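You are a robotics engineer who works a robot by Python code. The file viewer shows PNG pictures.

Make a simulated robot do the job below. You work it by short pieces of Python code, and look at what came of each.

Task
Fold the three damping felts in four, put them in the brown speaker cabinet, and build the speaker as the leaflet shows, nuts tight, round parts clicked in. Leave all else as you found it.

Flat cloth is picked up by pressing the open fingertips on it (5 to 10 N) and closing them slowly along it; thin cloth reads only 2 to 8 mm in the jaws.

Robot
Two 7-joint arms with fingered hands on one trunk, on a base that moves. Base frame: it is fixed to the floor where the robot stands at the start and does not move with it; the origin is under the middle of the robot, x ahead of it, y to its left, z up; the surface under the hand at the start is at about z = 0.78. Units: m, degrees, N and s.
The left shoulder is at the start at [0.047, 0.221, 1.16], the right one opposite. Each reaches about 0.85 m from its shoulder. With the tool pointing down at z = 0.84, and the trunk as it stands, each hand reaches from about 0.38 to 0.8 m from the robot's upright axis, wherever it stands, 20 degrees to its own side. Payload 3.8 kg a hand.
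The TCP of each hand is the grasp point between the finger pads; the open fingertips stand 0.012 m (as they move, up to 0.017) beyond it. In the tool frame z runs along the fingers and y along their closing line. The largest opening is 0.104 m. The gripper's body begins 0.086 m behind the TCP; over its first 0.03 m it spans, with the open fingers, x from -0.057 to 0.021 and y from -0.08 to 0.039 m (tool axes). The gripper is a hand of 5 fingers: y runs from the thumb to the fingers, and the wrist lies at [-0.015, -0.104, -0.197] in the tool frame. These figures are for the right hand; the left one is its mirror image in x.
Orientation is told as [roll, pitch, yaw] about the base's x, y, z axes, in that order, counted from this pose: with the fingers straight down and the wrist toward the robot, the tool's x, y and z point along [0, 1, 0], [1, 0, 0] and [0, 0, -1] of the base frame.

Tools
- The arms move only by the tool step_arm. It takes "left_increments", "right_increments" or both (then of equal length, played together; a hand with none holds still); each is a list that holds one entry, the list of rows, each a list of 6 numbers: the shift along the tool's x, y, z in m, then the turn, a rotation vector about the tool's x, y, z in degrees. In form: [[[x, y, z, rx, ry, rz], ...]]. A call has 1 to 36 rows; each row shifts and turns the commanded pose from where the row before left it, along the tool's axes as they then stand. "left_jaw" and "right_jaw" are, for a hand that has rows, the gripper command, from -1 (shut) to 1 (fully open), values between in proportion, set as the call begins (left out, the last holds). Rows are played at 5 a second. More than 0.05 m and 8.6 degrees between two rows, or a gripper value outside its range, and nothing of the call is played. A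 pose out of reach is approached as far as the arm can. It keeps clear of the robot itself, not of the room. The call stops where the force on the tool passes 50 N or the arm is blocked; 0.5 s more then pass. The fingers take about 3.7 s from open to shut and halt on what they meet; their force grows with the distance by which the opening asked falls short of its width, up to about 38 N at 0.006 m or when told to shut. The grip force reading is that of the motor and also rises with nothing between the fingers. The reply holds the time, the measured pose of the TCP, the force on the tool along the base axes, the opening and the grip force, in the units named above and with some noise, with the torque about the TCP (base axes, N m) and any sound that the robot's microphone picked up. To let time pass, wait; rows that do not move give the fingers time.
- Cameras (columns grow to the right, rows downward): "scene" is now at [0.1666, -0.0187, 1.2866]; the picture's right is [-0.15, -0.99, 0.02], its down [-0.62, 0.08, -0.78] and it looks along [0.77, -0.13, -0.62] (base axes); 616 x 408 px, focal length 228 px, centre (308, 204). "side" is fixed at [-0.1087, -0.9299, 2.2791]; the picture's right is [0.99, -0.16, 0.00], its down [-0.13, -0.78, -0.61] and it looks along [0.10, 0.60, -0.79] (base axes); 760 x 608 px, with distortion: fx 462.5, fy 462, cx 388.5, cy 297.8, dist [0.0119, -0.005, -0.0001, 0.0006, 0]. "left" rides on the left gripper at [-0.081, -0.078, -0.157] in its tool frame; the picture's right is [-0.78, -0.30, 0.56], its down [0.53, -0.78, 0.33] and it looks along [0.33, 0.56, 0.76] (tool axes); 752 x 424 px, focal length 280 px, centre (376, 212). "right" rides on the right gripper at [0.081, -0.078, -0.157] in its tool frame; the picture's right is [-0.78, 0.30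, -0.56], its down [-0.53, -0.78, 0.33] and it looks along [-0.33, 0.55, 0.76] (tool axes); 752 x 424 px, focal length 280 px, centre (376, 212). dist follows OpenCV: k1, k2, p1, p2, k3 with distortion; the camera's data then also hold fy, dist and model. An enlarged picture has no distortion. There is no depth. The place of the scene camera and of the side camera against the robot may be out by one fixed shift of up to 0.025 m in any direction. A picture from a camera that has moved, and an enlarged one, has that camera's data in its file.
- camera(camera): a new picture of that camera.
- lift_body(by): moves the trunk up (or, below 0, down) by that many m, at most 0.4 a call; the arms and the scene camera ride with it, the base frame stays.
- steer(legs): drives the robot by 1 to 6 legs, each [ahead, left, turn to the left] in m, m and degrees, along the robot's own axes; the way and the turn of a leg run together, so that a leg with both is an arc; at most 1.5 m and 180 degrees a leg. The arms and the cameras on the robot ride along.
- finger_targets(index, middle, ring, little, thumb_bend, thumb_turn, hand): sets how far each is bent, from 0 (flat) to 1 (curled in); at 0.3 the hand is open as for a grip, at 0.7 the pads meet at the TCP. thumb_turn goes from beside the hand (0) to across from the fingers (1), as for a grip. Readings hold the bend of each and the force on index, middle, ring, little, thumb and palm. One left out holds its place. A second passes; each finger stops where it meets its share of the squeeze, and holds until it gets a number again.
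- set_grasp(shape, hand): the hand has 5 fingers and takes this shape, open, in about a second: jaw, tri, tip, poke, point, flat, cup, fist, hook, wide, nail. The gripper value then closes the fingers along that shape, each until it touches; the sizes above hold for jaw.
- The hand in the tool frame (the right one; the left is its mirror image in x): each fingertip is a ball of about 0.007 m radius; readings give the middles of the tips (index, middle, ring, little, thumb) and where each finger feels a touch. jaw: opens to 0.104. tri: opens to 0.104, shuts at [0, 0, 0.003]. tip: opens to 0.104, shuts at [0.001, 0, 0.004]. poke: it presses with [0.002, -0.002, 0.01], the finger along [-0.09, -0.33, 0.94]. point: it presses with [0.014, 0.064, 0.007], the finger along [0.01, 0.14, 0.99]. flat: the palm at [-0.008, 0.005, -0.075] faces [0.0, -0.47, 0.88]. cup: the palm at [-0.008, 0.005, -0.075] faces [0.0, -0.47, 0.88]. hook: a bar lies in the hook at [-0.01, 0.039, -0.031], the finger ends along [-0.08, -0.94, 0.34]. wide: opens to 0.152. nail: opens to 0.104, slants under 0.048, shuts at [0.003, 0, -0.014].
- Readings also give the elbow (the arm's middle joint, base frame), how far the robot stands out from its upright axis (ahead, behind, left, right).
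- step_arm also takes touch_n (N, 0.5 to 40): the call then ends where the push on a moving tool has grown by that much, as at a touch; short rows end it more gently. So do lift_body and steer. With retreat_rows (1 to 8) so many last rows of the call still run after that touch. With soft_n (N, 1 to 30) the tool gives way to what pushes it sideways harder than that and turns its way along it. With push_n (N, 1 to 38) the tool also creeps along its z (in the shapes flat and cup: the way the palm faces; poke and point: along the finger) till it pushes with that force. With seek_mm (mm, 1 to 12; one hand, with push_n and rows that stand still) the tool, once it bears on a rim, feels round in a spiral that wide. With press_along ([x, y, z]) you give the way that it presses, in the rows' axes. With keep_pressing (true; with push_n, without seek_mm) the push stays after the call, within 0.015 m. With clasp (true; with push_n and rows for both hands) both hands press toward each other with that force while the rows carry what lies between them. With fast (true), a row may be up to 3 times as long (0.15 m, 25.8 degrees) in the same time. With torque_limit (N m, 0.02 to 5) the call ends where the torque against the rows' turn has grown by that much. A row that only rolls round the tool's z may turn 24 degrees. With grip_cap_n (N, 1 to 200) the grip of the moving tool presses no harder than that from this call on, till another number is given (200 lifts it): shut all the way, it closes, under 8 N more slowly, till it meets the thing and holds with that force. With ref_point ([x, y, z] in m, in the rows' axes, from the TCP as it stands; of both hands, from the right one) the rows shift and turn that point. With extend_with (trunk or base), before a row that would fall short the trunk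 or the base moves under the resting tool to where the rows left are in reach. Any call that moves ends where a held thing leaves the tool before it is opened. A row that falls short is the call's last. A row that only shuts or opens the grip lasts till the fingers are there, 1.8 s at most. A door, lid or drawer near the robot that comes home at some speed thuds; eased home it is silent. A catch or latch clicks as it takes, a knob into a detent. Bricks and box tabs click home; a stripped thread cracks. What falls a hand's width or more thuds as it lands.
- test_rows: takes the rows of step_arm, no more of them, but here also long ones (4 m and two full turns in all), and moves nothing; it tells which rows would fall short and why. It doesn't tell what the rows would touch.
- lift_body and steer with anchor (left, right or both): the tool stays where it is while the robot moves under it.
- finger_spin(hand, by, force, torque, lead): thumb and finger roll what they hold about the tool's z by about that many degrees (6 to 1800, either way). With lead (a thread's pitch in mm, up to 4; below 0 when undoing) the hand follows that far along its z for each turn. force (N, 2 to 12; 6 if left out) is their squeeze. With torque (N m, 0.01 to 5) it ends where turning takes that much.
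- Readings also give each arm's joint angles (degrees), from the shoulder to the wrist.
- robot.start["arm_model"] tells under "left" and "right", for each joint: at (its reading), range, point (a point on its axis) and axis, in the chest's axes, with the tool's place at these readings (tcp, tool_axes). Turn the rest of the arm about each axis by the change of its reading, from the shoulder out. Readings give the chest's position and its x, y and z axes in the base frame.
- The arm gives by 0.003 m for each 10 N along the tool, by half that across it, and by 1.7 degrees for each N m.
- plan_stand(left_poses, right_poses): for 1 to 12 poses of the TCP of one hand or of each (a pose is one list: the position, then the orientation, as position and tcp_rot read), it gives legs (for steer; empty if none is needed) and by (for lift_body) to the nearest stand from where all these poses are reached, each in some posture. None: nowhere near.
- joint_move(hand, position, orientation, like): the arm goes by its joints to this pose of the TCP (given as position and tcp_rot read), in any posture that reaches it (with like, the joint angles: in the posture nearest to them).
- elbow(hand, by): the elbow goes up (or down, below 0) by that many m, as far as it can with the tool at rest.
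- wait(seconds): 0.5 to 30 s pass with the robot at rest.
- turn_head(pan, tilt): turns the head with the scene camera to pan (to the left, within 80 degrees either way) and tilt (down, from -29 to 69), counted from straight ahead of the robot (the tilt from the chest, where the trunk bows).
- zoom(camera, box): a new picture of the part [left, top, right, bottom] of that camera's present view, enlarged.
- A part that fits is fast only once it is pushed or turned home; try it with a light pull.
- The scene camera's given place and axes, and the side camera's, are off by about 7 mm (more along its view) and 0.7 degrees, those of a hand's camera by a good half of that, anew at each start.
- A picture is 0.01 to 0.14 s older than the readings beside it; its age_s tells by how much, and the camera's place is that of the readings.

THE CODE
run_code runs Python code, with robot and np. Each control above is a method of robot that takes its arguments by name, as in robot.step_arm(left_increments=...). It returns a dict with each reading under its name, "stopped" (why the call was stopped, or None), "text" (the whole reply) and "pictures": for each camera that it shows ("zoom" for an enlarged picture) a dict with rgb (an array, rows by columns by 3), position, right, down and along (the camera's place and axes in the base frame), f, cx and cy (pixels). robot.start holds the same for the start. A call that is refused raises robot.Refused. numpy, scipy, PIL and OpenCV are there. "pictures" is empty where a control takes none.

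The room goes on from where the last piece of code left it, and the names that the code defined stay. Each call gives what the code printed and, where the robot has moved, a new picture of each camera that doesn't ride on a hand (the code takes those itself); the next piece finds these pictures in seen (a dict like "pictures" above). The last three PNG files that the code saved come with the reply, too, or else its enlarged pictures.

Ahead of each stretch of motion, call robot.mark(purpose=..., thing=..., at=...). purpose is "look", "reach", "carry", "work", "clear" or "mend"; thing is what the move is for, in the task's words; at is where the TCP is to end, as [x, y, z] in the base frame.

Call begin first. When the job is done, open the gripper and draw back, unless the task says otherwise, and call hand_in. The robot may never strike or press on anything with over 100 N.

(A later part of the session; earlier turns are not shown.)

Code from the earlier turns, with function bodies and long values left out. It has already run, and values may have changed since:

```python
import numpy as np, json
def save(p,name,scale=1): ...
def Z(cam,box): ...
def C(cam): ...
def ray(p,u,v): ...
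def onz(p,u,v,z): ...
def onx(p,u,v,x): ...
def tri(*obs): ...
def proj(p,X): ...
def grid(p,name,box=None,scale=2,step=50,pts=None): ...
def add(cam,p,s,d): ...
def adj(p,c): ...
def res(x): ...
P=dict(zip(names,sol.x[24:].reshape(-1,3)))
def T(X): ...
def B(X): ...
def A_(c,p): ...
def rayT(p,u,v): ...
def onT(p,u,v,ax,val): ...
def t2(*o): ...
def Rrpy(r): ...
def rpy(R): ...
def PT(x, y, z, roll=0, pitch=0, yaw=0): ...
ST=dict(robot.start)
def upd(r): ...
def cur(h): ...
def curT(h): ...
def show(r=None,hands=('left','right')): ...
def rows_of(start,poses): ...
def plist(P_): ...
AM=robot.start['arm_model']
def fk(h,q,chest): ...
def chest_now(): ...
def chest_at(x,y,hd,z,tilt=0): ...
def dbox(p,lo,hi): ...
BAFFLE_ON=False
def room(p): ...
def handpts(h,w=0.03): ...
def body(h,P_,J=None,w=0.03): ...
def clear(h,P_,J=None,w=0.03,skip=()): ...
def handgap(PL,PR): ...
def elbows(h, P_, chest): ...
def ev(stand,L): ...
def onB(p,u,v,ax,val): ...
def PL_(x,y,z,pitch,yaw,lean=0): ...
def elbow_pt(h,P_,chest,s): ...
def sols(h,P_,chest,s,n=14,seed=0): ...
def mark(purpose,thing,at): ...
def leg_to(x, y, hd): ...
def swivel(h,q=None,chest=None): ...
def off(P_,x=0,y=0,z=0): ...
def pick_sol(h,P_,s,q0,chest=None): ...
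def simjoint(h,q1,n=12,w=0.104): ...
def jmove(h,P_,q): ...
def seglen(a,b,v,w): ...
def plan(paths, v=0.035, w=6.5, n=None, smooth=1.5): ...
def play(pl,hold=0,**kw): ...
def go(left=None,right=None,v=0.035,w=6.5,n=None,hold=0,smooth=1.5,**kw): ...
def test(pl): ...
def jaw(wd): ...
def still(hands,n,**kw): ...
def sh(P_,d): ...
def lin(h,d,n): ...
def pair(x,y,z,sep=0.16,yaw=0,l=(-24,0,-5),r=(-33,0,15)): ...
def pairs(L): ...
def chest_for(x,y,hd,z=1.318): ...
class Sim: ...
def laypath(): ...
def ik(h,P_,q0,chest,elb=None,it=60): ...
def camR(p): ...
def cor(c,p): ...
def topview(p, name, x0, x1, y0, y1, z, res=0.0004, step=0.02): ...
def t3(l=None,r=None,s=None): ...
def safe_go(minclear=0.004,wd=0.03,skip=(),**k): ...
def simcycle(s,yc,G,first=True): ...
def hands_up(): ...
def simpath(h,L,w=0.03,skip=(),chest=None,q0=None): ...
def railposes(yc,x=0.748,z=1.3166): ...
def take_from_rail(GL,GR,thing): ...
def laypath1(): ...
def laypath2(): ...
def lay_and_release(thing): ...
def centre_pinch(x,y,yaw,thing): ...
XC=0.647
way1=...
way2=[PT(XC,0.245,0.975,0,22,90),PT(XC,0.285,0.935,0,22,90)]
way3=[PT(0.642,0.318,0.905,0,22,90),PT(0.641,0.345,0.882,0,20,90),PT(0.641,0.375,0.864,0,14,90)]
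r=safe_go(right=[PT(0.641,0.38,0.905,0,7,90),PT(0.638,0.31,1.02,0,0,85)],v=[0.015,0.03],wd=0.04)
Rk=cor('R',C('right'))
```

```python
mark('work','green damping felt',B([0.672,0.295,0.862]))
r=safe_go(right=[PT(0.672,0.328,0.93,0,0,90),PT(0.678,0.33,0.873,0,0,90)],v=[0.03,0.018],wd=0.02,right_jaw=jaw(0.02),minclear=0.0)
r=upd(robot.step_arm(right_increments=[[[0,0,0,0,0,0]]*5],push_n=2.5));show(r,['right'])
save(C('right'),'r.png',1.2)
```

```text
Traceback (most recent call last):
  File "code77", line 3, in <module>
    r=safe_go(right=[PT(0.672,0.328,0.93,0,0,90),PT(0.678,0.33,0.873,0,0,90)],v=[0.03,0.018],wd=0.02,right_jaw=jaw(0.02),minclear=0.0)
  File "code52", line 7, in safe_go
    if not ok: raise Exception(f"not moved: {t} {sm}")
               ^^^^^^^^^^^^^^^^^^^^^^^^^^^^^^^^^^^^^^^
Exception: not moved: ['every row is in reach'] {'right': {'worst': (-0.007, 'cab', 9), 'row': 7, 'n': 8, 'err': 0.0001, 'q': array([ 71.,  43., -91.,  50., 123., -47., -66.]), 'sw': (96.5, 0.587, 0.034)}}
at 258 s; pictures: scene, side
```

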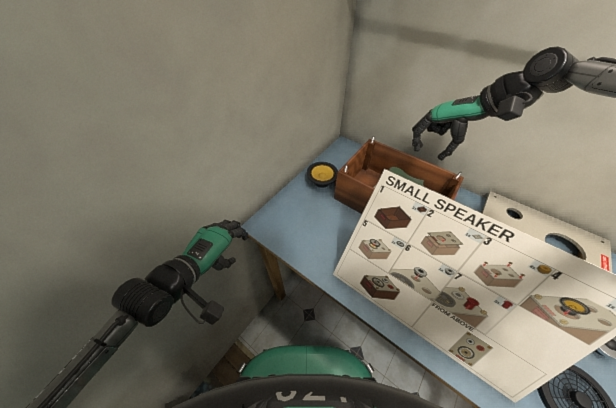

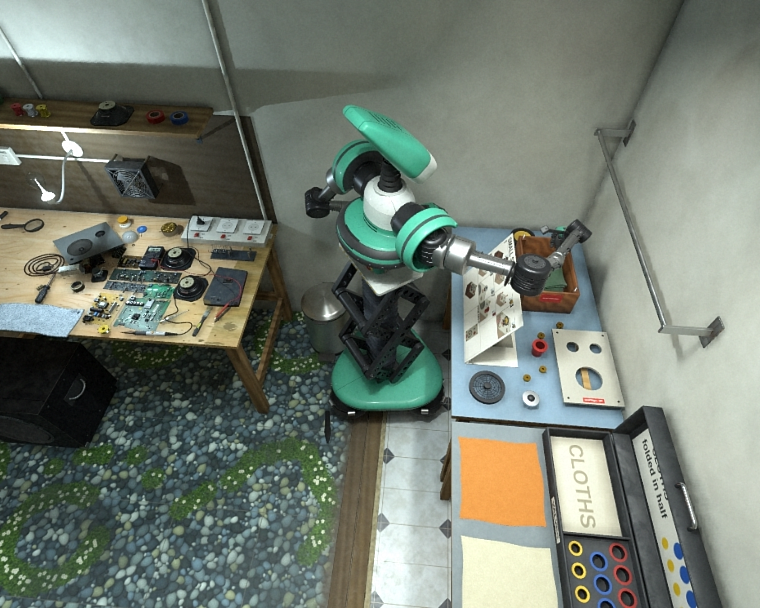

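```python
r=safe_go(right=[PL_(0.672,0.328,0.93,0,90,-13),PL_(0.683,0.33,0.872,0,90,-15)],v=[0.03,0.018],wd=0.02,right_jaw=jaw(0.02),minclear=-0.001)
r=upd(robot.step_arm(right_increments=[[[0,0,0,0,0,0]]*6],push_n=2.5));show(r,['right'])
save(C('right'),'r.png',1.2)
```

```text
Traceback (most recent call last):
  File "code78", line 2, in <module>
    r=safe_go(right=[PL_(0.672,0.328,0.93,0,90,-13),PL_(0.683,0.33,0.872,0,90,-15)],v=[0.03,0.018],wd=0.02,right_jaw=jaw(0.02),minclear=-0.001)
  File "code52", line 7, in safe_go
    if not ok: raise Exception(f"not moved: {t} {sm}")
               ^^^^^^^^^^^^^^^^^^^^^^^^^^^^^^^^^^^^^^^
Exception: not moved: ['every row is in reach'] {'right': {'worst': (-0.003, 'cab', 9), 'row': 8, 'n': 9, 'err': 0.0002, 'q': array([ 71.,  51., -95.,  68., 105., -29., -54.]), 'sw': (99.0, 0.548, -0.004)}}
at 258 s; pictures: scene, side
```

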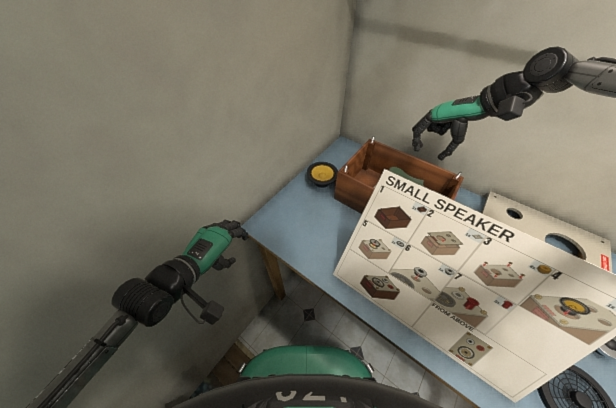

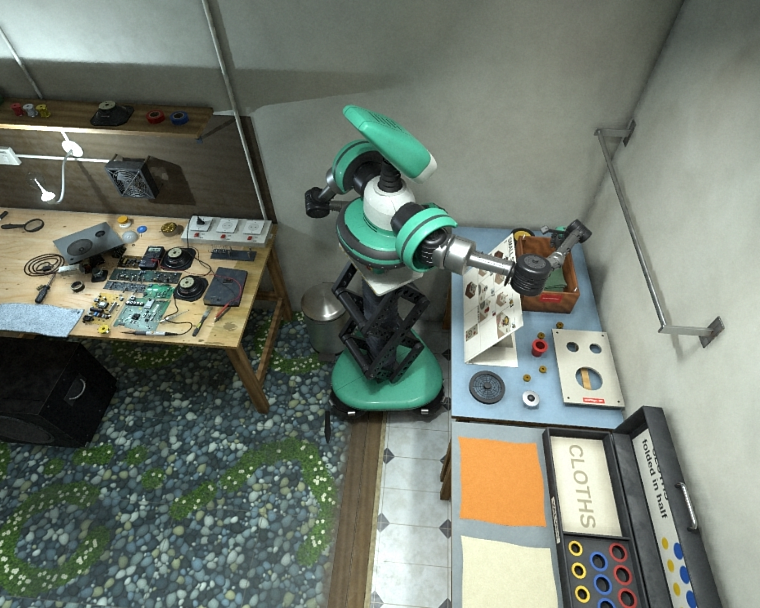

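```python
_hp=handpts
def handpts(h,w=0.03):
    L=_hp(h,w);s=1 if h=='right' else -1
    if ST[h+'_shape']!='jaw' and ST[h+'_shape']!='wide':
        L[6,:3]=[-0.028*s,0.015,-0.045];L[9,:3]=[-0.043*s,0.012,-0.052]
    return L
r=safe_go(right=[PL_(0.672,0.328,0.93,0,90,-13),PL_(0.68,0.33,0.872,0,90,-15)],v=[0.03,0.018],wd=0.02,right_jaw=jaw(0.02),minclear=0.003)
r=upd(robot.step_arm(right_increments=[[[0,0,0,0,0,0]]*6],push_n=2.5,press_along=[0.26,0,0.966]));show(r,['right'])
save(C('right'),'r.png',1.2)
```

```text
stopped: None | ["right joints allow a turn about the tool's z of: [10.0, -40.0]", 'stops so far: 3']
right T [0.6807 0.3295 0.865 ] [-14.9   0.   89.8] w 0.0205 gf 0.1 F [0.1, 0.0, 0.4] ff [0.0, 0.1, 0.0, 0.0, 0.0, 0.0] 
    q [75.7, 49.0, -103.5, 66.1, 113.6, -26.1, -57.8] elb [0.449 0.013 1.212]
base T [0.023 0.218] 36.4 chest [0.007 0.199 1.281] tilt 1.7 travel [-0.349, 0.108] t 262.2
at 262 s; pictures: scene, side, r.png
```

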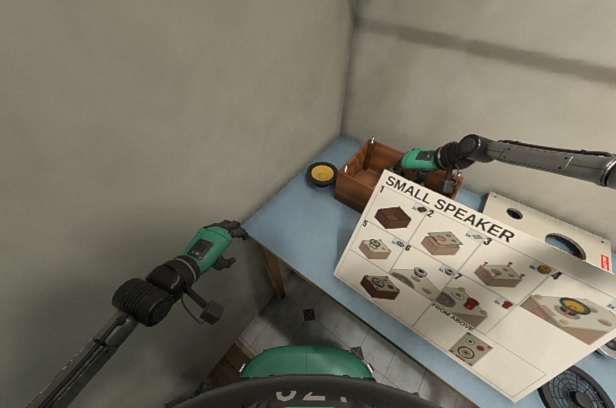

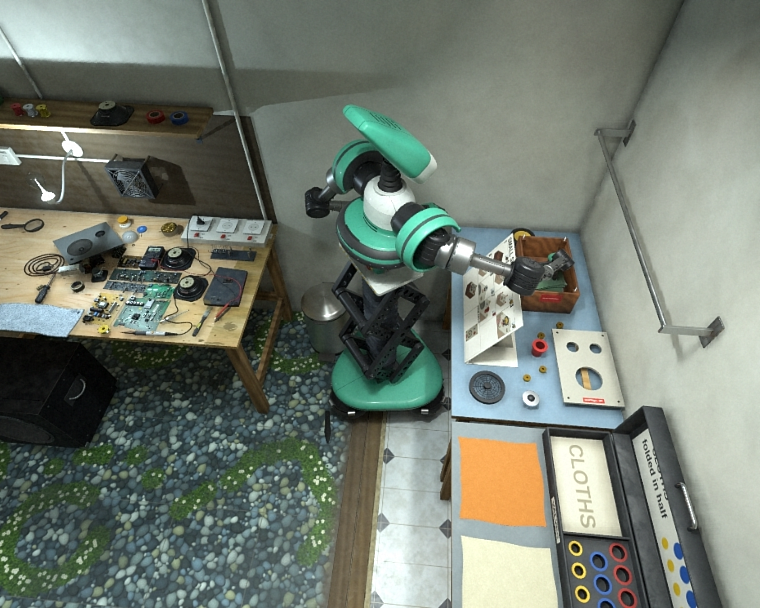

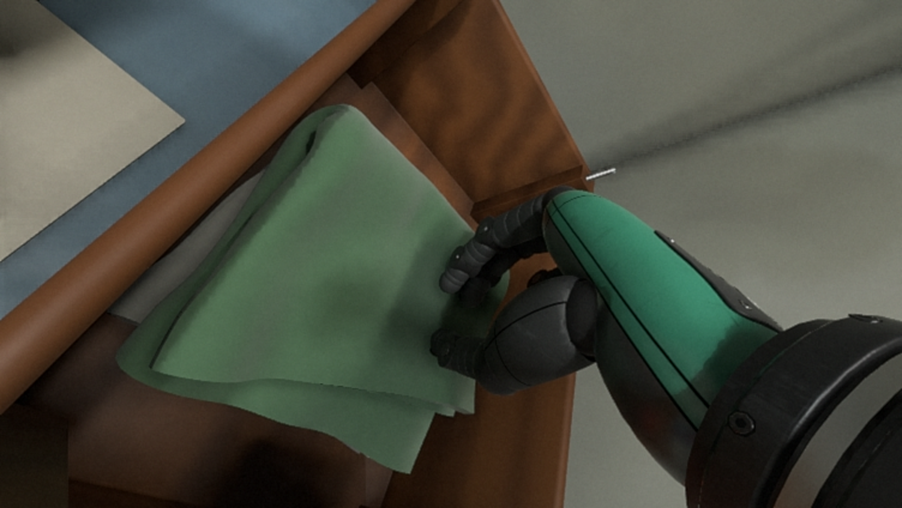

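```python
R_=cur('right')[1];d=R_.T@B([-0.0008,-0.004,0])
r=upd(robot.step_arm(right_increments=[[[0,0,0,0,0,0]]*3+[[float(a) for a in d]+[0,0,0]]*7],push_n=2.5,press_along=[0.26,0,0.966]));show(r,['right'])
save(C('right'),'r.png',1.2)
```

```text
stopped: None | ["right joints allow a turn about the tool's z of: [10.0, -50.0]", 'stops so far: 3']
right T [0.6752 0.3019 0.8593] [-14.9   0.   89.8] w 0.0205 gf 0.0 F [0.4, 1.2, 0.9] ff [0.0, 0.0, 0.1, 0.0, 0.0, 0.1] 
    q [74.1, 53.8, -102.6, 70.3, 113.1, -25.1, -59.1] elb [ 0.445 -0.012  1.212]
base T [0.023 0.218] 36.4 chest [0.006 0.198 1.281] tilt 1.7 travel [-0.349, 0.108] t 264.6
at 265 s; pictures: scene, side, r.png
```

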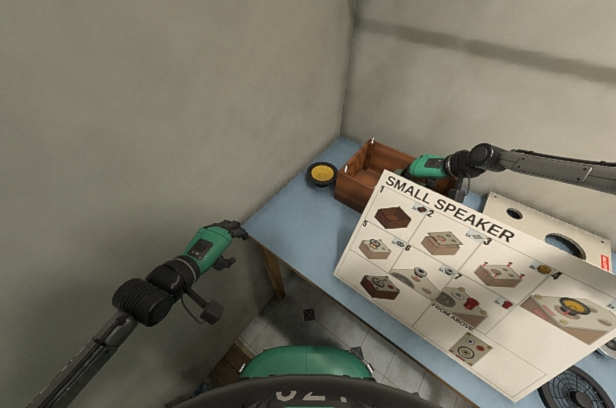

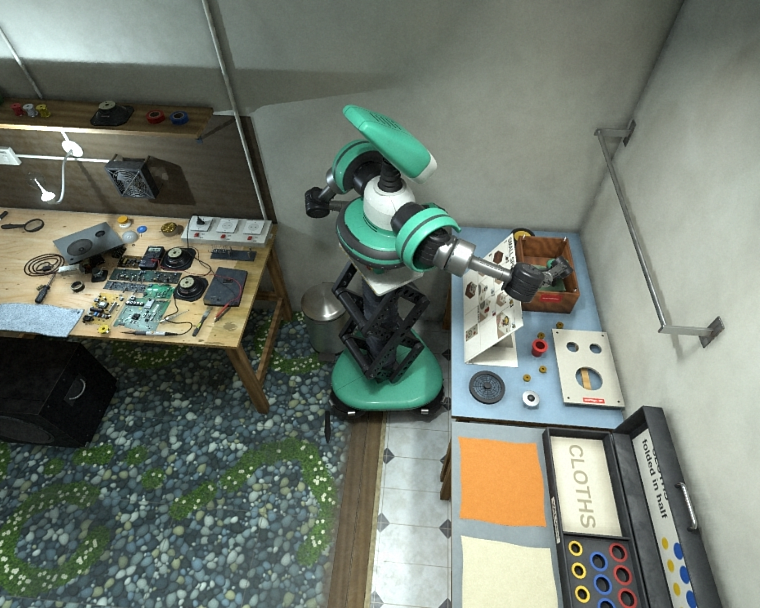

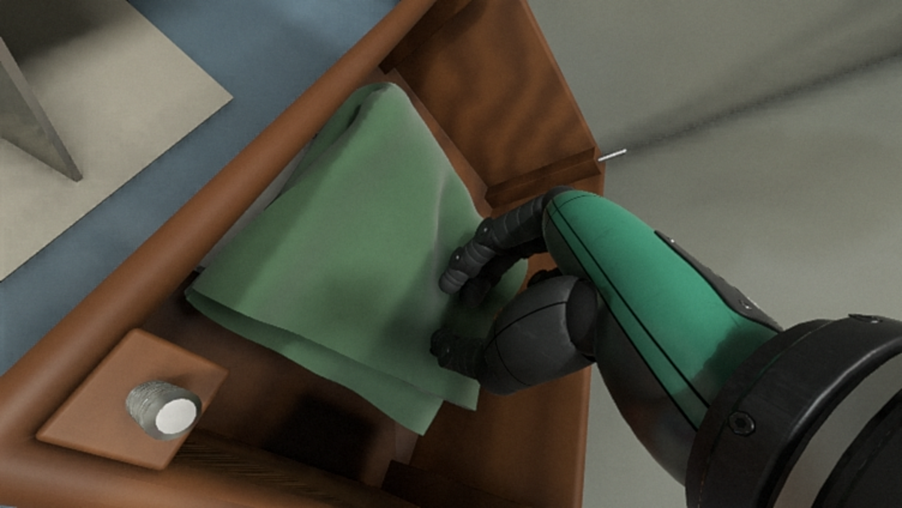

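```python
mark('clear','green damping felt',B([0.638,0.30,1.02]))
r=safe_go(right=[PL_(0.67,0.302,0.90,0,90,-12),PT(0.64,0.30,1.02,0,0,82)],v=[0.015,0.03],wd=0.02);show(r,['right'])
Rk=cor('R',C('right'));topview(Rk,'b.png',0.53,0.76,0.18,0.5,0.85)
Dm=cor('D',Z('side',[530,312,630,412]));topview(Dm,'a.png',0.63,0.87,-0.22,0.12,0.8221,0.0003)
save(Z('side',[465,335,565,415]),'c.png',1.7)
```

```text
stopped: None | ["right joints allow a turn about the tool's z of: [200.0, -80.0]", 'stops so far: 3']
right T [0.6386 0.2991 1.0194] [-0.1  0.1 81.9] w 0.0213 gf 0.1 F [0.3, 0.1, 0.0] ff [0.0, 0.1, 0.0, 0.1, 0.0, 0.1] 
    q [92.8, 64.1, -101.2, 85.8, 110.0, -47.1, -32.8] elb [ 0.438 -0.056  1.275]
base T [0.023 0.218] 36.4 chest [0.007 0.198 1.281] tilt 1.7 travel [-0.349, 0.107] t 267.1
at 267 s; pictures: scene, side, b.png, a.png, c.png
```

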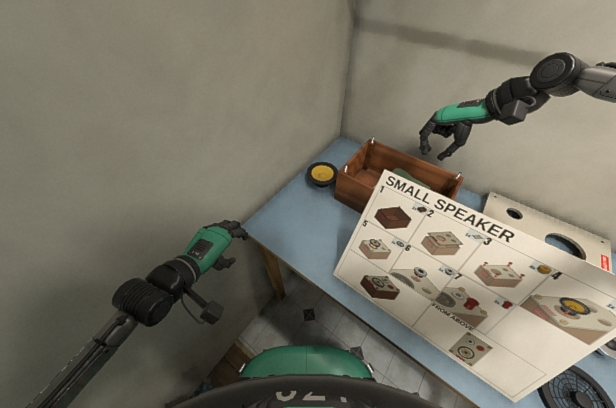

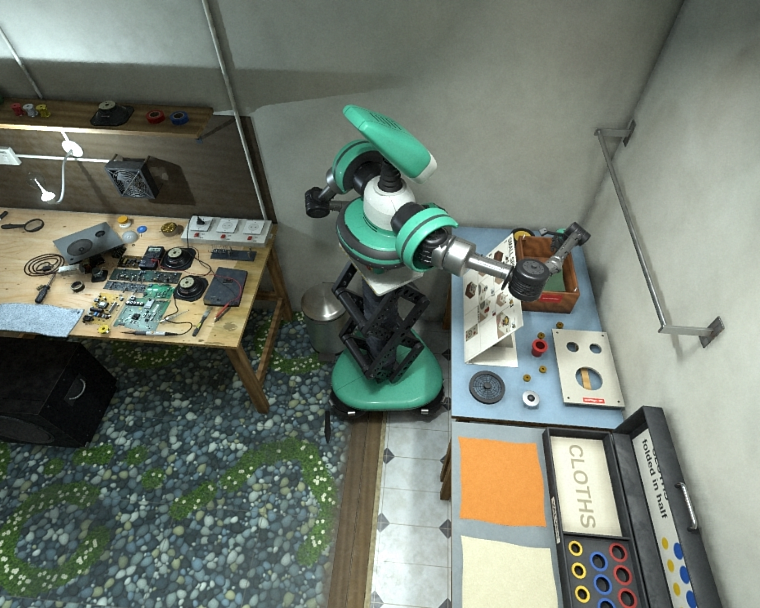

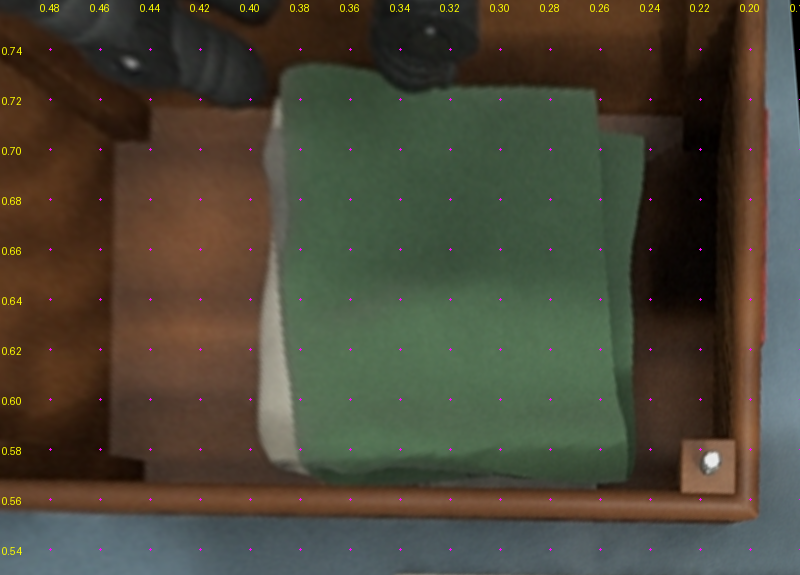

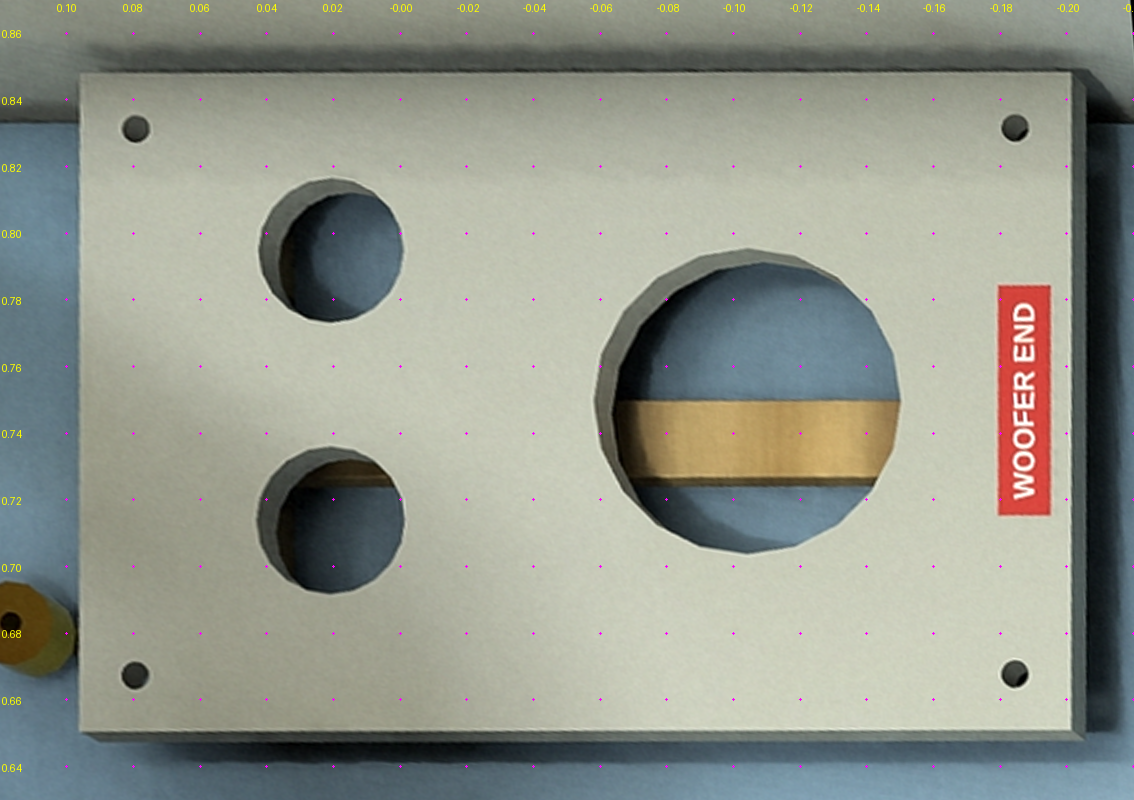

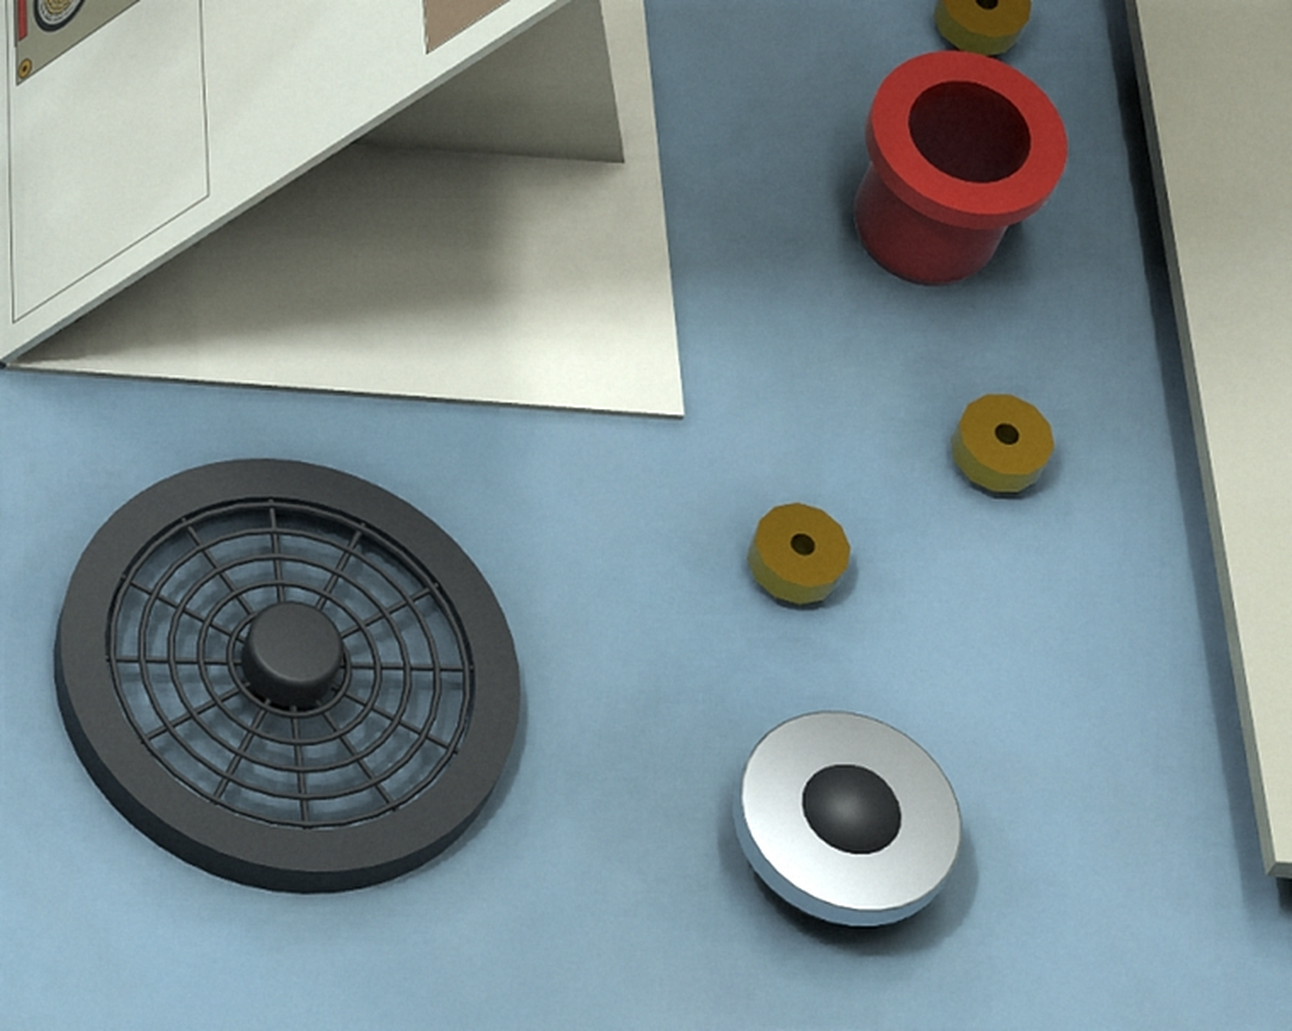

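```python
S2=(0.03,0.07,65)
BC=np.array([0.7496,-0.0526]);CAB=np.array([0.642,0.3405]);GB=np.array([0.7764,-0.0304]);YB=70.2
NUT={k:T(P['nut'+k])[:2] for k in 'ABCD'};STUD={'nr':(0.560,0.2085),'fr':(0.724,0.2085),'nl':(0.560,0.4725),'fl':(0.724,0.4725)}
GP=GB-BC+CAB
def simall(S2):
  with Sim() as s:
    s.stand(*S2)
    s.go('toBaffle',{'right':[PT(0.68,0.2,1.03,0,0,85),PT(*GB,0.93,0,0,YB),PT(*GB,0.817,0,0,YB)]},w=0.085)
    s.go('place',{'right':[PT(*GB,0.87,0,0,YB),PT(GB[0]-0.04,0.0,0.975,0,0,YB),PT(*GP,0.975,0,0,YB),PT(*GP,0.918,0,0,YB)]},w=0.065,skip=('cab',))
    global BAFFLE_ON;BAFFLE_ON=True
    for n,st,y1,y2 in[('A','nr',60,70),('B','fr',75,60),('C','nl',70,70),('D','fl',70,45)]:
        c=curT('right');s.go('nut'+n,{'right':[PT(c[0],c[1],0.99,0,0,c[5]),PT(*NUT[n],0.98,0,0,y1),PT(*NUT[n],0.80,0,0,y1)]},w=0.04,skip=('table',))
        s.go('stud'+st,{'right':[PT(*NUT[n],0.98,0,0,y1),PT(*STUD[st],0.98,0,0,y2),PT(*STUD[st],0.935,0,0,y2)]},w=0.03)
    s.go('woofer',{'right':[PT(0.72,0.47,0.99,0,0,45),PT(0.59,0.565,0.97,0,0,10),PT(0.59,0.565,0.835,0,0,10)]},w=0.11)
    s.go('wplace',{'right':[PT(0.59,0.565,1.0,0,0,10),PT(0.642,0.289,1.0,0,0,60),PT(0.642,0.289,0.93,0,0,60)]},w=0.1)
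    s.go('grille',{'right':[PT(0.642,0.289,1.0,0,0,60),PT(0.6,-0.1,1.0,0,0,45),PT(0.45,-0.17,0.93,0,0,30),PT(0.402,-0.153,0.81,0,0,30)]},w=0.04,skip=('table',))
    s.go('tweeter',{'right':[PT(0.42,-0.16,0.9,0,0,30),PT(0.545,-0.193,0.9,0,0,50),PT(0.545,-0.193,0.812,0,0,50)]},w=0.07,skip=('table',))
    s.go('port',{'right':[PT(0.545,-0.193,0.93,0,0,50),PT(0.592,0.006,0.93,0,0,70),PT(0.592,0.006,0.836,0,0,70)]},w=0.07,skip=('table',))
    BAFFLE_ON=False
simall(S2)
```

```text
stand 0.03 0.07 65 [([0.03, 0.48, 0.85, -0.42, -23.9, 43.23], (0.134, 'wallL', 9)), ([0.53, 0.44, 1.01, 0.04, 0.88, 110.41], (0.068, 'leaf', 13))]
   toBaffle r (0.015, 'wallB', 10) row 17 / 21 err 0.0001 [ 159  126 -144   46   99  -60  -79] (69.1, 0.594, 0.019)
   place r (0.016, 'wallB', 10) row 0 / 19 err 0.0001 [ 104   69 -134   81   98  -21    4] (118.5, 0.512, 0.001)
   nutA r (0.016, 'cab', 0) row 12 / 16 err 0.0021 [  94   91 -144   85  161   -3  -68] (132.4, 0.499, -0.006)
   studnr r (0.021, 'cab', 0) row 0 / 13 err 0.0001 [  82  108 -109  123   60  -29   24] (105.5, 0.35, -0.124)
   nutB r (0.005, 'leaf', 19) row 9 / 13 err 0.0001 [  98  109 -145   96  143  -12  -77] (125.0, 0.459, -0.187)
   studfr r (0.005, 'leaf', 19) row 2 / 13 err 0.0001 [ 70  95 -94  90  94 -27  -3] (109.9, 0.482, -0.126)
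   nutC r (0.025, 'leaf', 19) row 13 / 17 err 0.0001 [ 105  137 -140   92  127  -30  -81] (112.4, 0.473, -0.13)
   studnl r (0.025, 'leaf', 19) row 2 / 24 err 0.0254 [-61 144  14  84 161  -2 -22] (150.3, 0.502, 0.133)
   nutD r (0.032, 'leaf', 14) row 15 / 25 err 0.0312 [  91  139 -142   99  152  -24 -105] (129.5, 0.449, 0.13)
   studfl r (0.027, 'cab', 12) row 25 / 26 err 0.0454 [-63 144  11  69 102 -12  55] (155.1, 0.546, 0.135)
   woofer r (0.008, 'wallL', 19) row 8 / 13 err 0.1597 [-63 144  27  90  63 -44 125] (138.9, 0.481, 0.142)
   wplace r (0.008, 'wallL', 19) row 0 / 17 err 0.1517 [-35  97   8 102  63 -26  40] (113.5, 0.439, 0.143)
   grille r (0.034, 'cab', 12) row 0 / 24 err 0.0328 [-63 -20  55 117  77 -42 -51] (84.8, 0.377, -0.095)
   tweeter r (0.061, 'leaf', 2) row 0 / 11 err 0.0398 [-53   3  67  95  88 -58 -69] (71.8, 0.462, -0.198)
   port r (-0.02, 'leaf', 19) row 11 / 14 err 0.0 [-50  23  50 106  79 -54 -52] (69.8, 0.423, -0.235)
at 267 s; pictures: none, as the robot has not moved
```

```python
import itertools,time
def rodr(a,t):
    K=np.array([[0,-a[2],a[1]],[a[2],0,-a[0]],[-a[1],a[0],0]]);return np.eye(3)+np.sin(t)*K+(1-np.cos(t))*K@K
_AX={h:[np.array(a)/np.linalg.norm(a) for a in AM[h]['axis']] for h in('left','right')};_PTS={h:np.array(AM[h]['point']) for h in('left','right')}
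def fk(h,q,chest):
    m=AM[h];R=np.eye(3);t=np.zeros(3);pts_=[];ax=[]
    for i in range(7):
        a=_AX[h][i];c=_PTS[h][i];pts_.append(R@c+t);ax.append(R@a)
        Ri=rodr(a,np.radians(q[i]-m['at'][i]));t=R@(c-Ri@c)+t;R=R@Ri
    cp,cR=chest
    return cp+cR@(R@np.array(m['tcp'])+t),cR@R@np.array(m['tool_axes']).T,np.array(pts_)@cR.T+cp,np.array(ax)@cR.T
def geo(P_,chest,s,w,skip):
    h='right';S=chest[0]+chest[1]@_PTS[h][1];W=P_[0]+P_[1]@np.array([-0.015,-0.104,-0.197]);d=np.linalg.norm(W-S)
    if d>0.6: return None
    E=elbow_pt(h,P_,chest,s);u=chest[1].T@(E-S)/0.2934;ab=np.degrees(np.arcsin(-u[1]))
    c=clear(h,P_,np.array([S,S,S,E,E,W,W]),w,skip)
    return d,ab,c[0]
KEY=[('baf',(*GB,0.817),[YB],0.085),('bafP',(*GP,0.918),[YB],0.065),('A',(*NUT['A'],0.8),[45,60,75],0.04),('B',(*NUT['B'],0.8),[45,65,85,105],0.04),('C',(*NUT['C'],0.8),[30,55,80],0.04),('D',(*NUT['D'],0.8),[20,45,70],0.04),
('fl',(*STUD['fl'],0.935),[30,45],0.03),('nr',(*STUD['nr'],0.935),[70,90,110],0.03),('port',(0.592,0.006,0.836),[45,70,95],0.07),('tw',(0.545,-0.193,0.812),[20,50],0.07),('gr',(0.402,-0.153,0.81),[0,30,60],0.04)]
BAFFLE_ON=True
for y,hd,z in itertools.product((0.0,0.06,0.12),(42,52),(1.21,1.28)):
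    ch=chest_for(0.028,y,hd,z);o=[]
    for nm,p,yaws,w in KEY:
        best=None
        for yw in yaws:
            for s in(30,60,90,110,130,150):
                g=geo(PT(*p,0,0,yw),ch,s,w,('table','wallB')+(('cab',) if nm in('bafP','fl','nr') else ()))
                if g is None: continue
                sc=min(g[2]/0.03,(85-g[1])/30,1.0)-0.0005*abs(s-80)
                if best is None or sc>best[0]: best=(sc,yw,s,g)
        o.append(f"{nm}:X" if best is None else f"{nm}:{best[0]:.1f}/y{best[1]:.0f}/s{best[2]}/d{best[3][0]:.2f}")
    print(y,hd,z,' '.join(o))
BAFFLE_ON=False
```

```text
0.0 42 1.21 baf:1.0/y70/s60/d0.58 bafP:X A:0.7/y45/s90/d0.51 B:1.0/y105/s60/d0.51 C:1.0/y80/s60/d0.45 D:1.0/y70/s60/d0.39 fl:X nr:1.0/y110/s90/d0.49 port:0.9/y95/s60/d0.45 tw:1.0/y20/s90/d0.33 gr:1.0/y0/s90/d0.22
0.0 42 1.28 baf:X bafP:X A:0.7/y45/s90/d0.55 B:1.0/y105/s90/d0.56 C:1.0/y80/s60/d0.49 D:1.0/y70/s60/d0.44 fl:X nr:1.0/y110/s90/d0.52 port:0.9/y95/s60/d0.49 tw:1.0/y20/s90/d0.39 gr:1.0/y0/s90/d0.29
0.0 52 1.21 baf:1.0/y70/s30/d0.57 bafP:1.0/y70/s90/d0.57 A:0.7/y45/s60/d0.48 B:1.0/y105/s60/d0.49 C:1.0/y80/s60/d0.43 D:1.0/y70/s90/d0.38 fl:X nr:1.0/y110/s130/d0.45 port:0.9/y95/s60/d0.43 tw:1.0/y20/s90/d0.33 gr:1.0/y0/s90/d0.22
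0.0 52 1.28 baf:X bafP:1.0/y70/s90/d0.60 A:0.7/y45/s90/d0.52 B:1.0/y105/s60/d0.53 C:1.0/y80/s60/d0.48 D:1.0/y70/s90/d0.43 fl:X nr:1.0/y110/s60/d0.48 port:0.9/y95/s60/d0.47 tw:1.0/y20/s90/d0.38 gr:1.0/y0/s90/d0.29
0.06 42 1.21 baf:1.0/y70/s60/d0.59 bafP:1.0/y70/s90/d0.57 A:0.7/y45/s90/d0.49 B:1.0/y105/s60/d0.50 C:1.0/y80/s60/d0.46 D:1.0/y70/s90/d0.40 fl:X nr:1.0/y110/s130/d0.46 port:0.9/y95/s60/d0.45 tw:1.0/y20/s90/d0.36 gr:1.0/y0/s90/d0.24
0.06 42 1.28 baf:X bafP:1.0/y70/s90/d0.60 A:0.7/y45/s110/d0.54 B:1.0/y105/s150/d0.55 C:1.0/y80/s60/d0.50 D:1.0/y70/s90/d0.45 fl:X nr:1.0/y110/s60/d0.49 port:0.9/y95/s60/d0.49 tw:1.0/y20/s90/d0.40 gr:1.0/y0/s90/d0.30
0.06 52 1.21 baf:0.8/y70/s60/d0.57 bafP:1.0/y70/s90/d0.53 A:0.7/y45/s150/d0.46 B:1.0/y105/s60/d0.48 C:1.0/y80/s90/d0.45 D:1.0/y70/s90/d0.40 fl:X nr:1.0/y110/s150/d0.42 port:0.9/y95/s60/d0.43 tw:1.0/y20/s90/d0.36 gr:1.0/y0/s90/d0.24
0.06 52 1.28 baf:X bafP:1.0/y70/s90/d0.56 A:0.7/y45/s90/d0.51 B:0.8/y105/s60/d0.52 C:1.0/y80/s90/d0.49 D:1.0/y70/s90/d0.44 fl:X nr:1.0/y110/s150/d0.45 port:0.9/y95/s60/d0.47 tw:1.0/y20/s90/d0.40 gr:1.0/y0/s90/d0.30
0.12 42 1.21 baf:0.9/y70/s60/d0.60 bafP:1.0/y70/s90/d0.53 A:0.7/y45/s130/d0.48 B:0.8/y105/s150/d0.50 C:1.0/y80/s60/d0.47 D:1.0/y70/s90/d0.43 fl:X nr:1.0/y110/s130/d0.44 port:0.9/y95/s60/d0.45 tw:1.0/y20/s90/d0.39 gr:1.0/y0/s90/d0.27
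0.12 42 1.28 baf:X bafP:1.0/y70/s90/d0.56 A:0.7/y45/s110/d0.52 B:0.9/y105/s150/d0.54 C:1.0/y80/s60/d0.51 D:1.0/y70/s90/d0.47 fl:X nr:1.0/y110/s130/d0.47 port:0.9/y95/s60/d0.49 tw:1.0/y20/s90/d0.43 gr:1.0/y0/s90/d0.32
0.12 52 1.21 baf:0.8/y70/s60/d0.58 bafP:1.0/y70/s130/d0.50 A:0.6/y45/s150/d0.46 B:0.7/y85/s90/d0.45 C:1.0/y80/s90/d0.47 D:1.0/y70/s90/d0.43 fl:1.0/y30/s90/d0.58 nr:1.0/y110/s150/d0.41 port:0.9/y95/s60/d0.44 tw:1.0/y20/s90/d0.39 gr:1.0/y0/s90/d0.28
0.12 52 1.28 baf:X bafP:1.0/y70/s90/d0.53 A:0.7/y45/s150/d0.50 B:0.8/y85/s90/d0.49 C:1.0/y80/s90/d0.51 D:1.0/y70/s90/d0.47 fl:X nr:1.0/y110/s150/d0.44 port:0.9/y95/s60/d0.48 tw:1.0/y20/s90/d0.43 gr:1.0/y0/s90/d0.33
at 267 s; pictures: none, as the robot has not moved
```

```python
import inspect
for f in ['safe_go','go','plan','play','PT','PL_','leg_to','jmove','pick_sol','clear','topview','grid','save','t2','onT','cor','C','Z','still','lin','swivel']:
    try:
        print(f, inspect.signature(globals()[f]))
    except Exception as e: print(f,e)
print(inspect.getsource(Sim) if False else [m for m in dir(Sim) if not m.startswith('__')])
p=cor('D',Z('side',[440,210,640,430])); save(p,'a.png',1)
p2=cor('S',C('scene')); save(p2,'b.png',2)
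print(ST.keys())
```

```text
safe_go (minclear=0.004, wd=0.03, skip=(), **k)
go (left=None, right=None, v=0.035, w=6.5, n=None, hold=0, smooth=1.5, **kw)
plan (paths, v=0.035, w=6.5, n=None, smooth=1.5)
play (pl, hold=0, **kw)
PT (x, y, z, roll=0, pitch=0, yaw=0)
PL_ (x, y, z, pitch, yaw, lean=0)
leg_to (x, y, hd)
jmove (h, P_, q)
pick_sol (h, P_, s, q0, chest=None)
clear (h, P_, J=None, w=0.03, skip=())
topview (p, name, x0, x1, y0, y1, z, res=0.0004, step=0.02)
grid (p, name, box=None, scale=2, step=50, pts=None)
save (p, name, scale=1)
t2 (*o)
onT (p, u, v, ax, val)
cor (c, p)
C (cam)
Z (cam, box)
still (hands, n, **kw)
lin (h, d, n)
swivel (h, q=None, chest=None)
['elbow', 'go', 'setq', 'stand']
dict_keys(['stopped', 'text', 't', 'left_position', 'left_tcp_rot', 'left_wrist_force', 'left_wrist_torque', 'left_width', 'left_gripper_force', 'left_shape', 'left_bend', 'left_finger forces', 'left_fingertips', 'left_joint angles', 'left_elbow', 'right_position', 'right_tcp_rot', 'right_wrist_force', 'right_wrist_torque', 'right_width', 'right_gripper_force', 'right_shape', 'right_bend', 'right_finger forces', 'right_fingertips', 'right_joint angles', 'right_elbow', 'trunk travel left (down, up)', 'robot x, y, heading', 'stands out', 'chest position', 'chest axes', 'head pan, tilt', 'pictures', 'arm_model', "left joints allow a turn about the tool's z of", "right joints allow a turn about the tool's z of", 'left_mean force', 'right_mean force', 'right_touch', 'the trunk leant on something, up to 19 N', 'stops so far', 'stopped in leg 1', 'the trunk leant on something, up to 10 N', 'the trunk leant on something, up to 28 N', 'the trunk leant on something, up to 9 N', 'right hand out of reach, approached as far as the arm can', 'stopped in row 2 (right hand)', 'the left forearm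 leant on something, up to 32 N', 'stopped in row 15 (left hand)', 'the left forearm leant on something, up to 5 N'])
at 267 s; pictures: a.png, b.png
```

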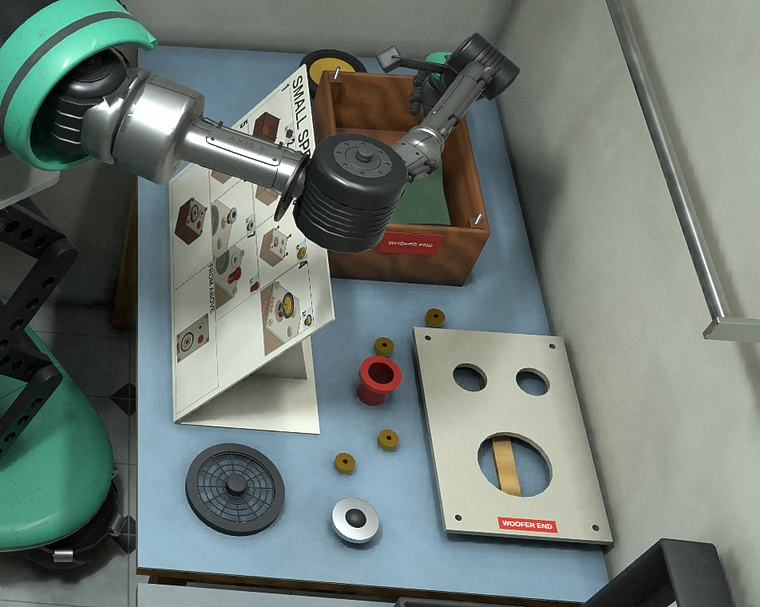

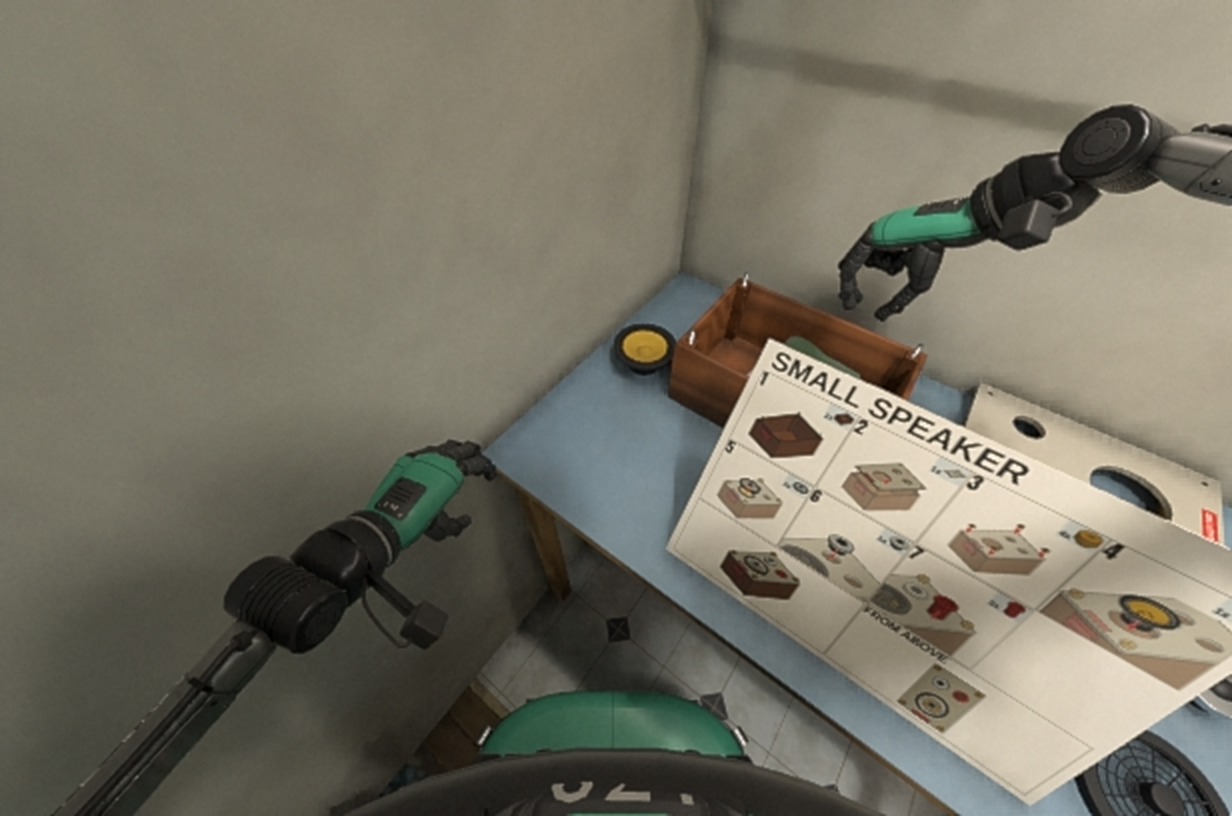

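```python
pw=cor('S',Z('scene',[285,145,365,205])); save(pw,'a.png',1)
pl_=cor('S',Z('scene',[330,165,616,405])); save(pl_,'b.png',2)
pd=cor('D',Z('side',[505,212,565,252])); save(pd,'c.png',1)
print(pw['rgb'].shape,pd['rgb'].shape)
print(ST['robot x, y, heading'],ST['stands out'])
```

```text
(408, 616, 3) (607, 760, 3)
[0.0748, 0.2056, 22.6] [0.6, 0.34, 0.44, 0.55]
at 267 s; pictures: a.png, b.png, c.png
```

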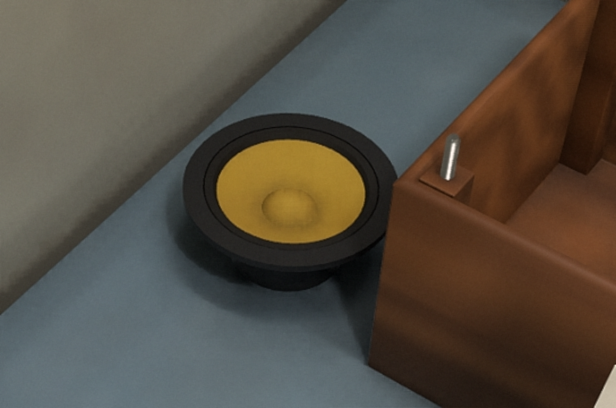

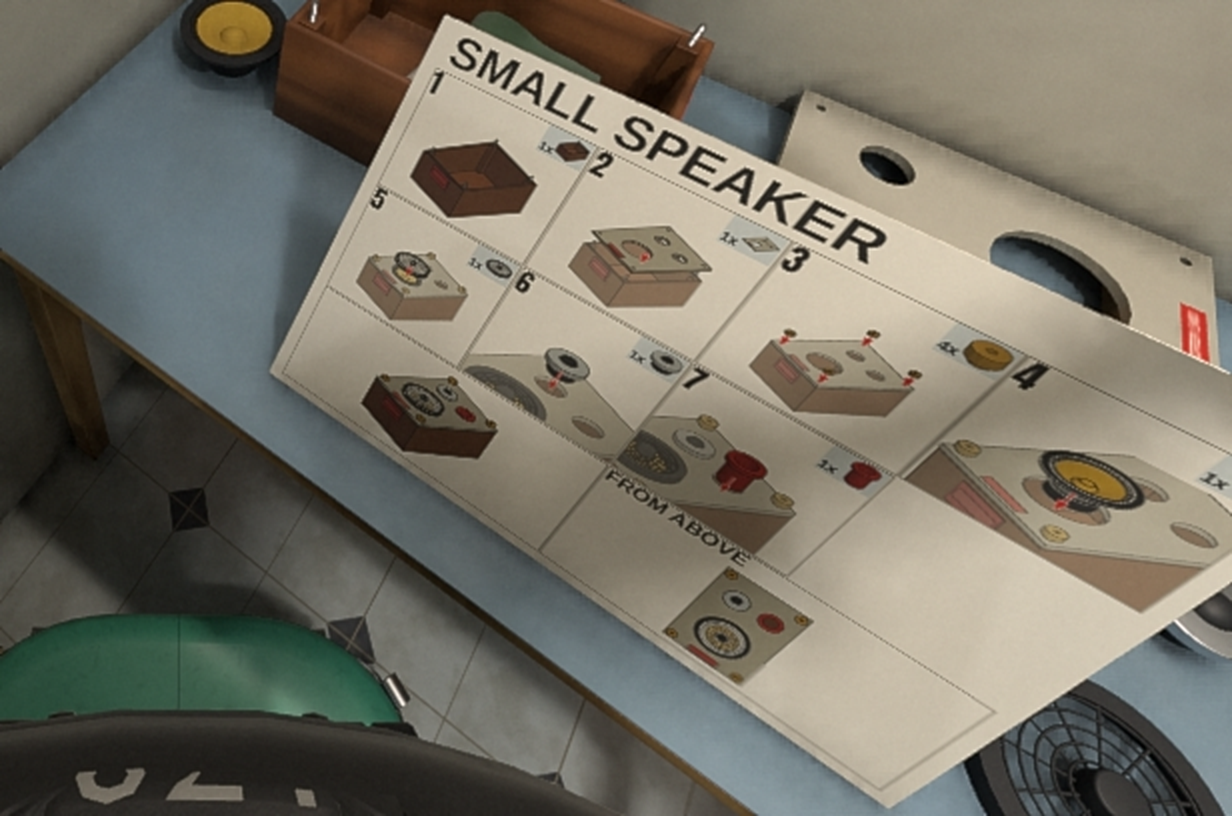

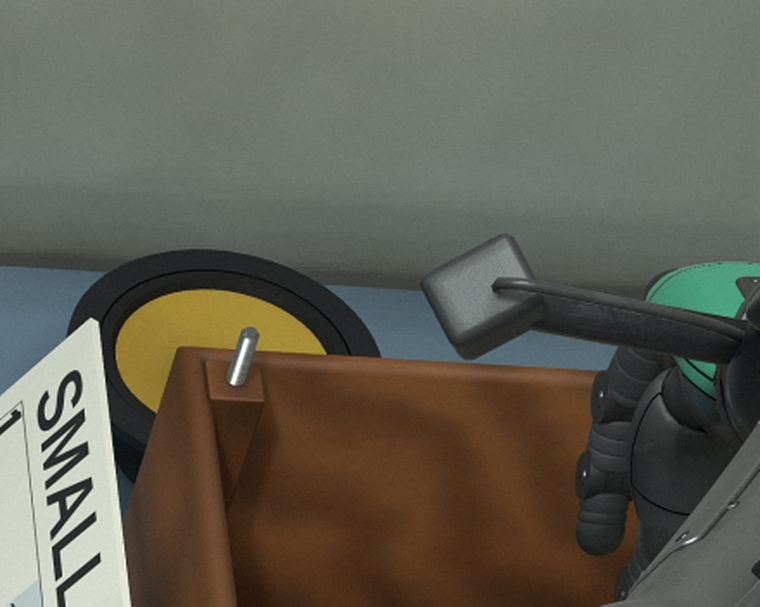

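```python
from scipy.optimize import least_squares
def fitcirc(obs,x0):
    # obs: list of (pic,[(u,v),...]); horizontal circle in T: x,y,z,r
    def res(q):
        o=[]
        for p,pts in obs:
            for u,v in pts:
                X=np.array(onT(p,u,v,2,q[2])) if False else None
                o_,d_=ray(p,u,v)
                o_=np.array(o_);d_=np.array(d_)
                t=(q[2]-o_[2])/d_[2]; Xt=T(o_+t*d_)
                o.append(np.hypot(Xt[0]-q[0],Xt[1]-q[1])-q[3])
        return o
    s=least_squares(res,x0); return s.x,np.std(s.fun)
print(ray(pw,100,100))
try:
    yel=[(pw,[(216,191),(290,139),(365,188),(290,243),(238,155),(345,157),(238,228),(343,227)]),(pd,[(116,347),(205,289),(140,306),(280,310),(326,352),(128,385),(155,413)])]
    print(fitcirc(yel,[0.59,0.565,0.83,0.035]))
    out=[(pw,[(183,187),(290,113),(215,133),(365,138),(397,178),(290,266),(215,243),(360,247)]),(pd,[(70,330),(195,249),(110,273),(300,278),(360,325),(380,355)])]
    print(fitcirc(out,[0.59,0.565,0.83,0.05]))
except Exception as e: print(e)
print(proj(pw,B([0.56,0.4725,0.935])),proj(pd,B([0.56,0.4725,0.935])))
```

```text
(array([0.1779, 0.2426, 1.3741]), array([ 0.6657,  0.3468, -0.6607]))
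(array([0.5841, 0.5698, 0.8302, 0.0363]), np.float64(0.0005628948814049143))
(array([0.5841, 0.5703, 0.8321, 0.053 ]), np.float64(0.0006919616006162639))
[464.6145 140.5394] [247.6613 337.4456]
at 267 s; pictures: none, as the robot has not moved
```

```python
WOOF=np.array([0.5841,0.570,0.832])
print(BC,CAB,GB,YB,STUD,NUT)
print('swivel now',swivel('right'),swivel('left'))
with Sim() as s:
    s.stand(0.028,0.12,52,1.281)
    print(curT('right'),curT('left'))
    s.go('to baffle',{'right':[PT(0.70,0.15,1.02,0,0,78),PT(GB[0],GB[1],0.96,0,0,YB)]})
    s.stand(0.028,0.12,52,1.21)
    print(curT('right'),curT('left'))
    s.go('down',{'right':[PT(GB[0],GB[1],0.817,0,0,YB)]},w=0.085,skip=('table',))
```

```text
[ 0.7496 -0.0526] [0.642  0.3405] [ 0.7764 -0.0304] 70.2 {'nr': (0.56, 0.2085), 'fr': (0.724, 0.2085), 'nl': (0.56, 0.4725), 'fl': (0.724, 0.4725)} {'A': array([0.6903, 0.1309]), 'B': array([0.6139, 0.0769]), 'C': array([ 0.6027, -0.0676]), 'D': array([ 0.5431, -0.1071])}
swivel now (97.2, 0.495) (40.3, 0.344)
stand 0.028 0.12 52 [([0.12, 0.51, 0.85, -0.42, -23.9, 30.23], (0.091, 'wallL', 9)), ([0.6, 0.37, 1.01, 0.04, 0.88, 97.41], (0.091, 'rail', 18))]
[ 0.599   0.3681  1.015   0.0423  0.8786 97.4065] [  0.1186   0.5149   0.8547  -0.4167 -23.8987  30.2257]
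   to baffle r (0.019, 'wallB', 10) row 14 / 15 err 0.0002 [ 102   95 -122   59  140  -54  -75] (109.4, 0.569, -0.041)
stand 0.028 0.12 52 [([0.11, 0.51, 0.76, -1.62, -21.07, 30.69], (0.097, 'wallL', 9)), ([0.78, -0.03, 0.87, 0.76, 2.18, 70.45], (0.016, 'wallB', 11))]
[ 0.777  -0.0258  0.8733  0.7648  2.1829 70.4451] [  0.113    0.5077   0.7637  -1.6232 -21.0745  30.6873]
   down r (0.013, 'wallB', 10) row 0 / 4 err 0.0061 [ 108   91 -144   56  161  -46  -89] (127.0, 0.576, -0.149)
at 267 s; pictures: none, as the robot has not moved
```

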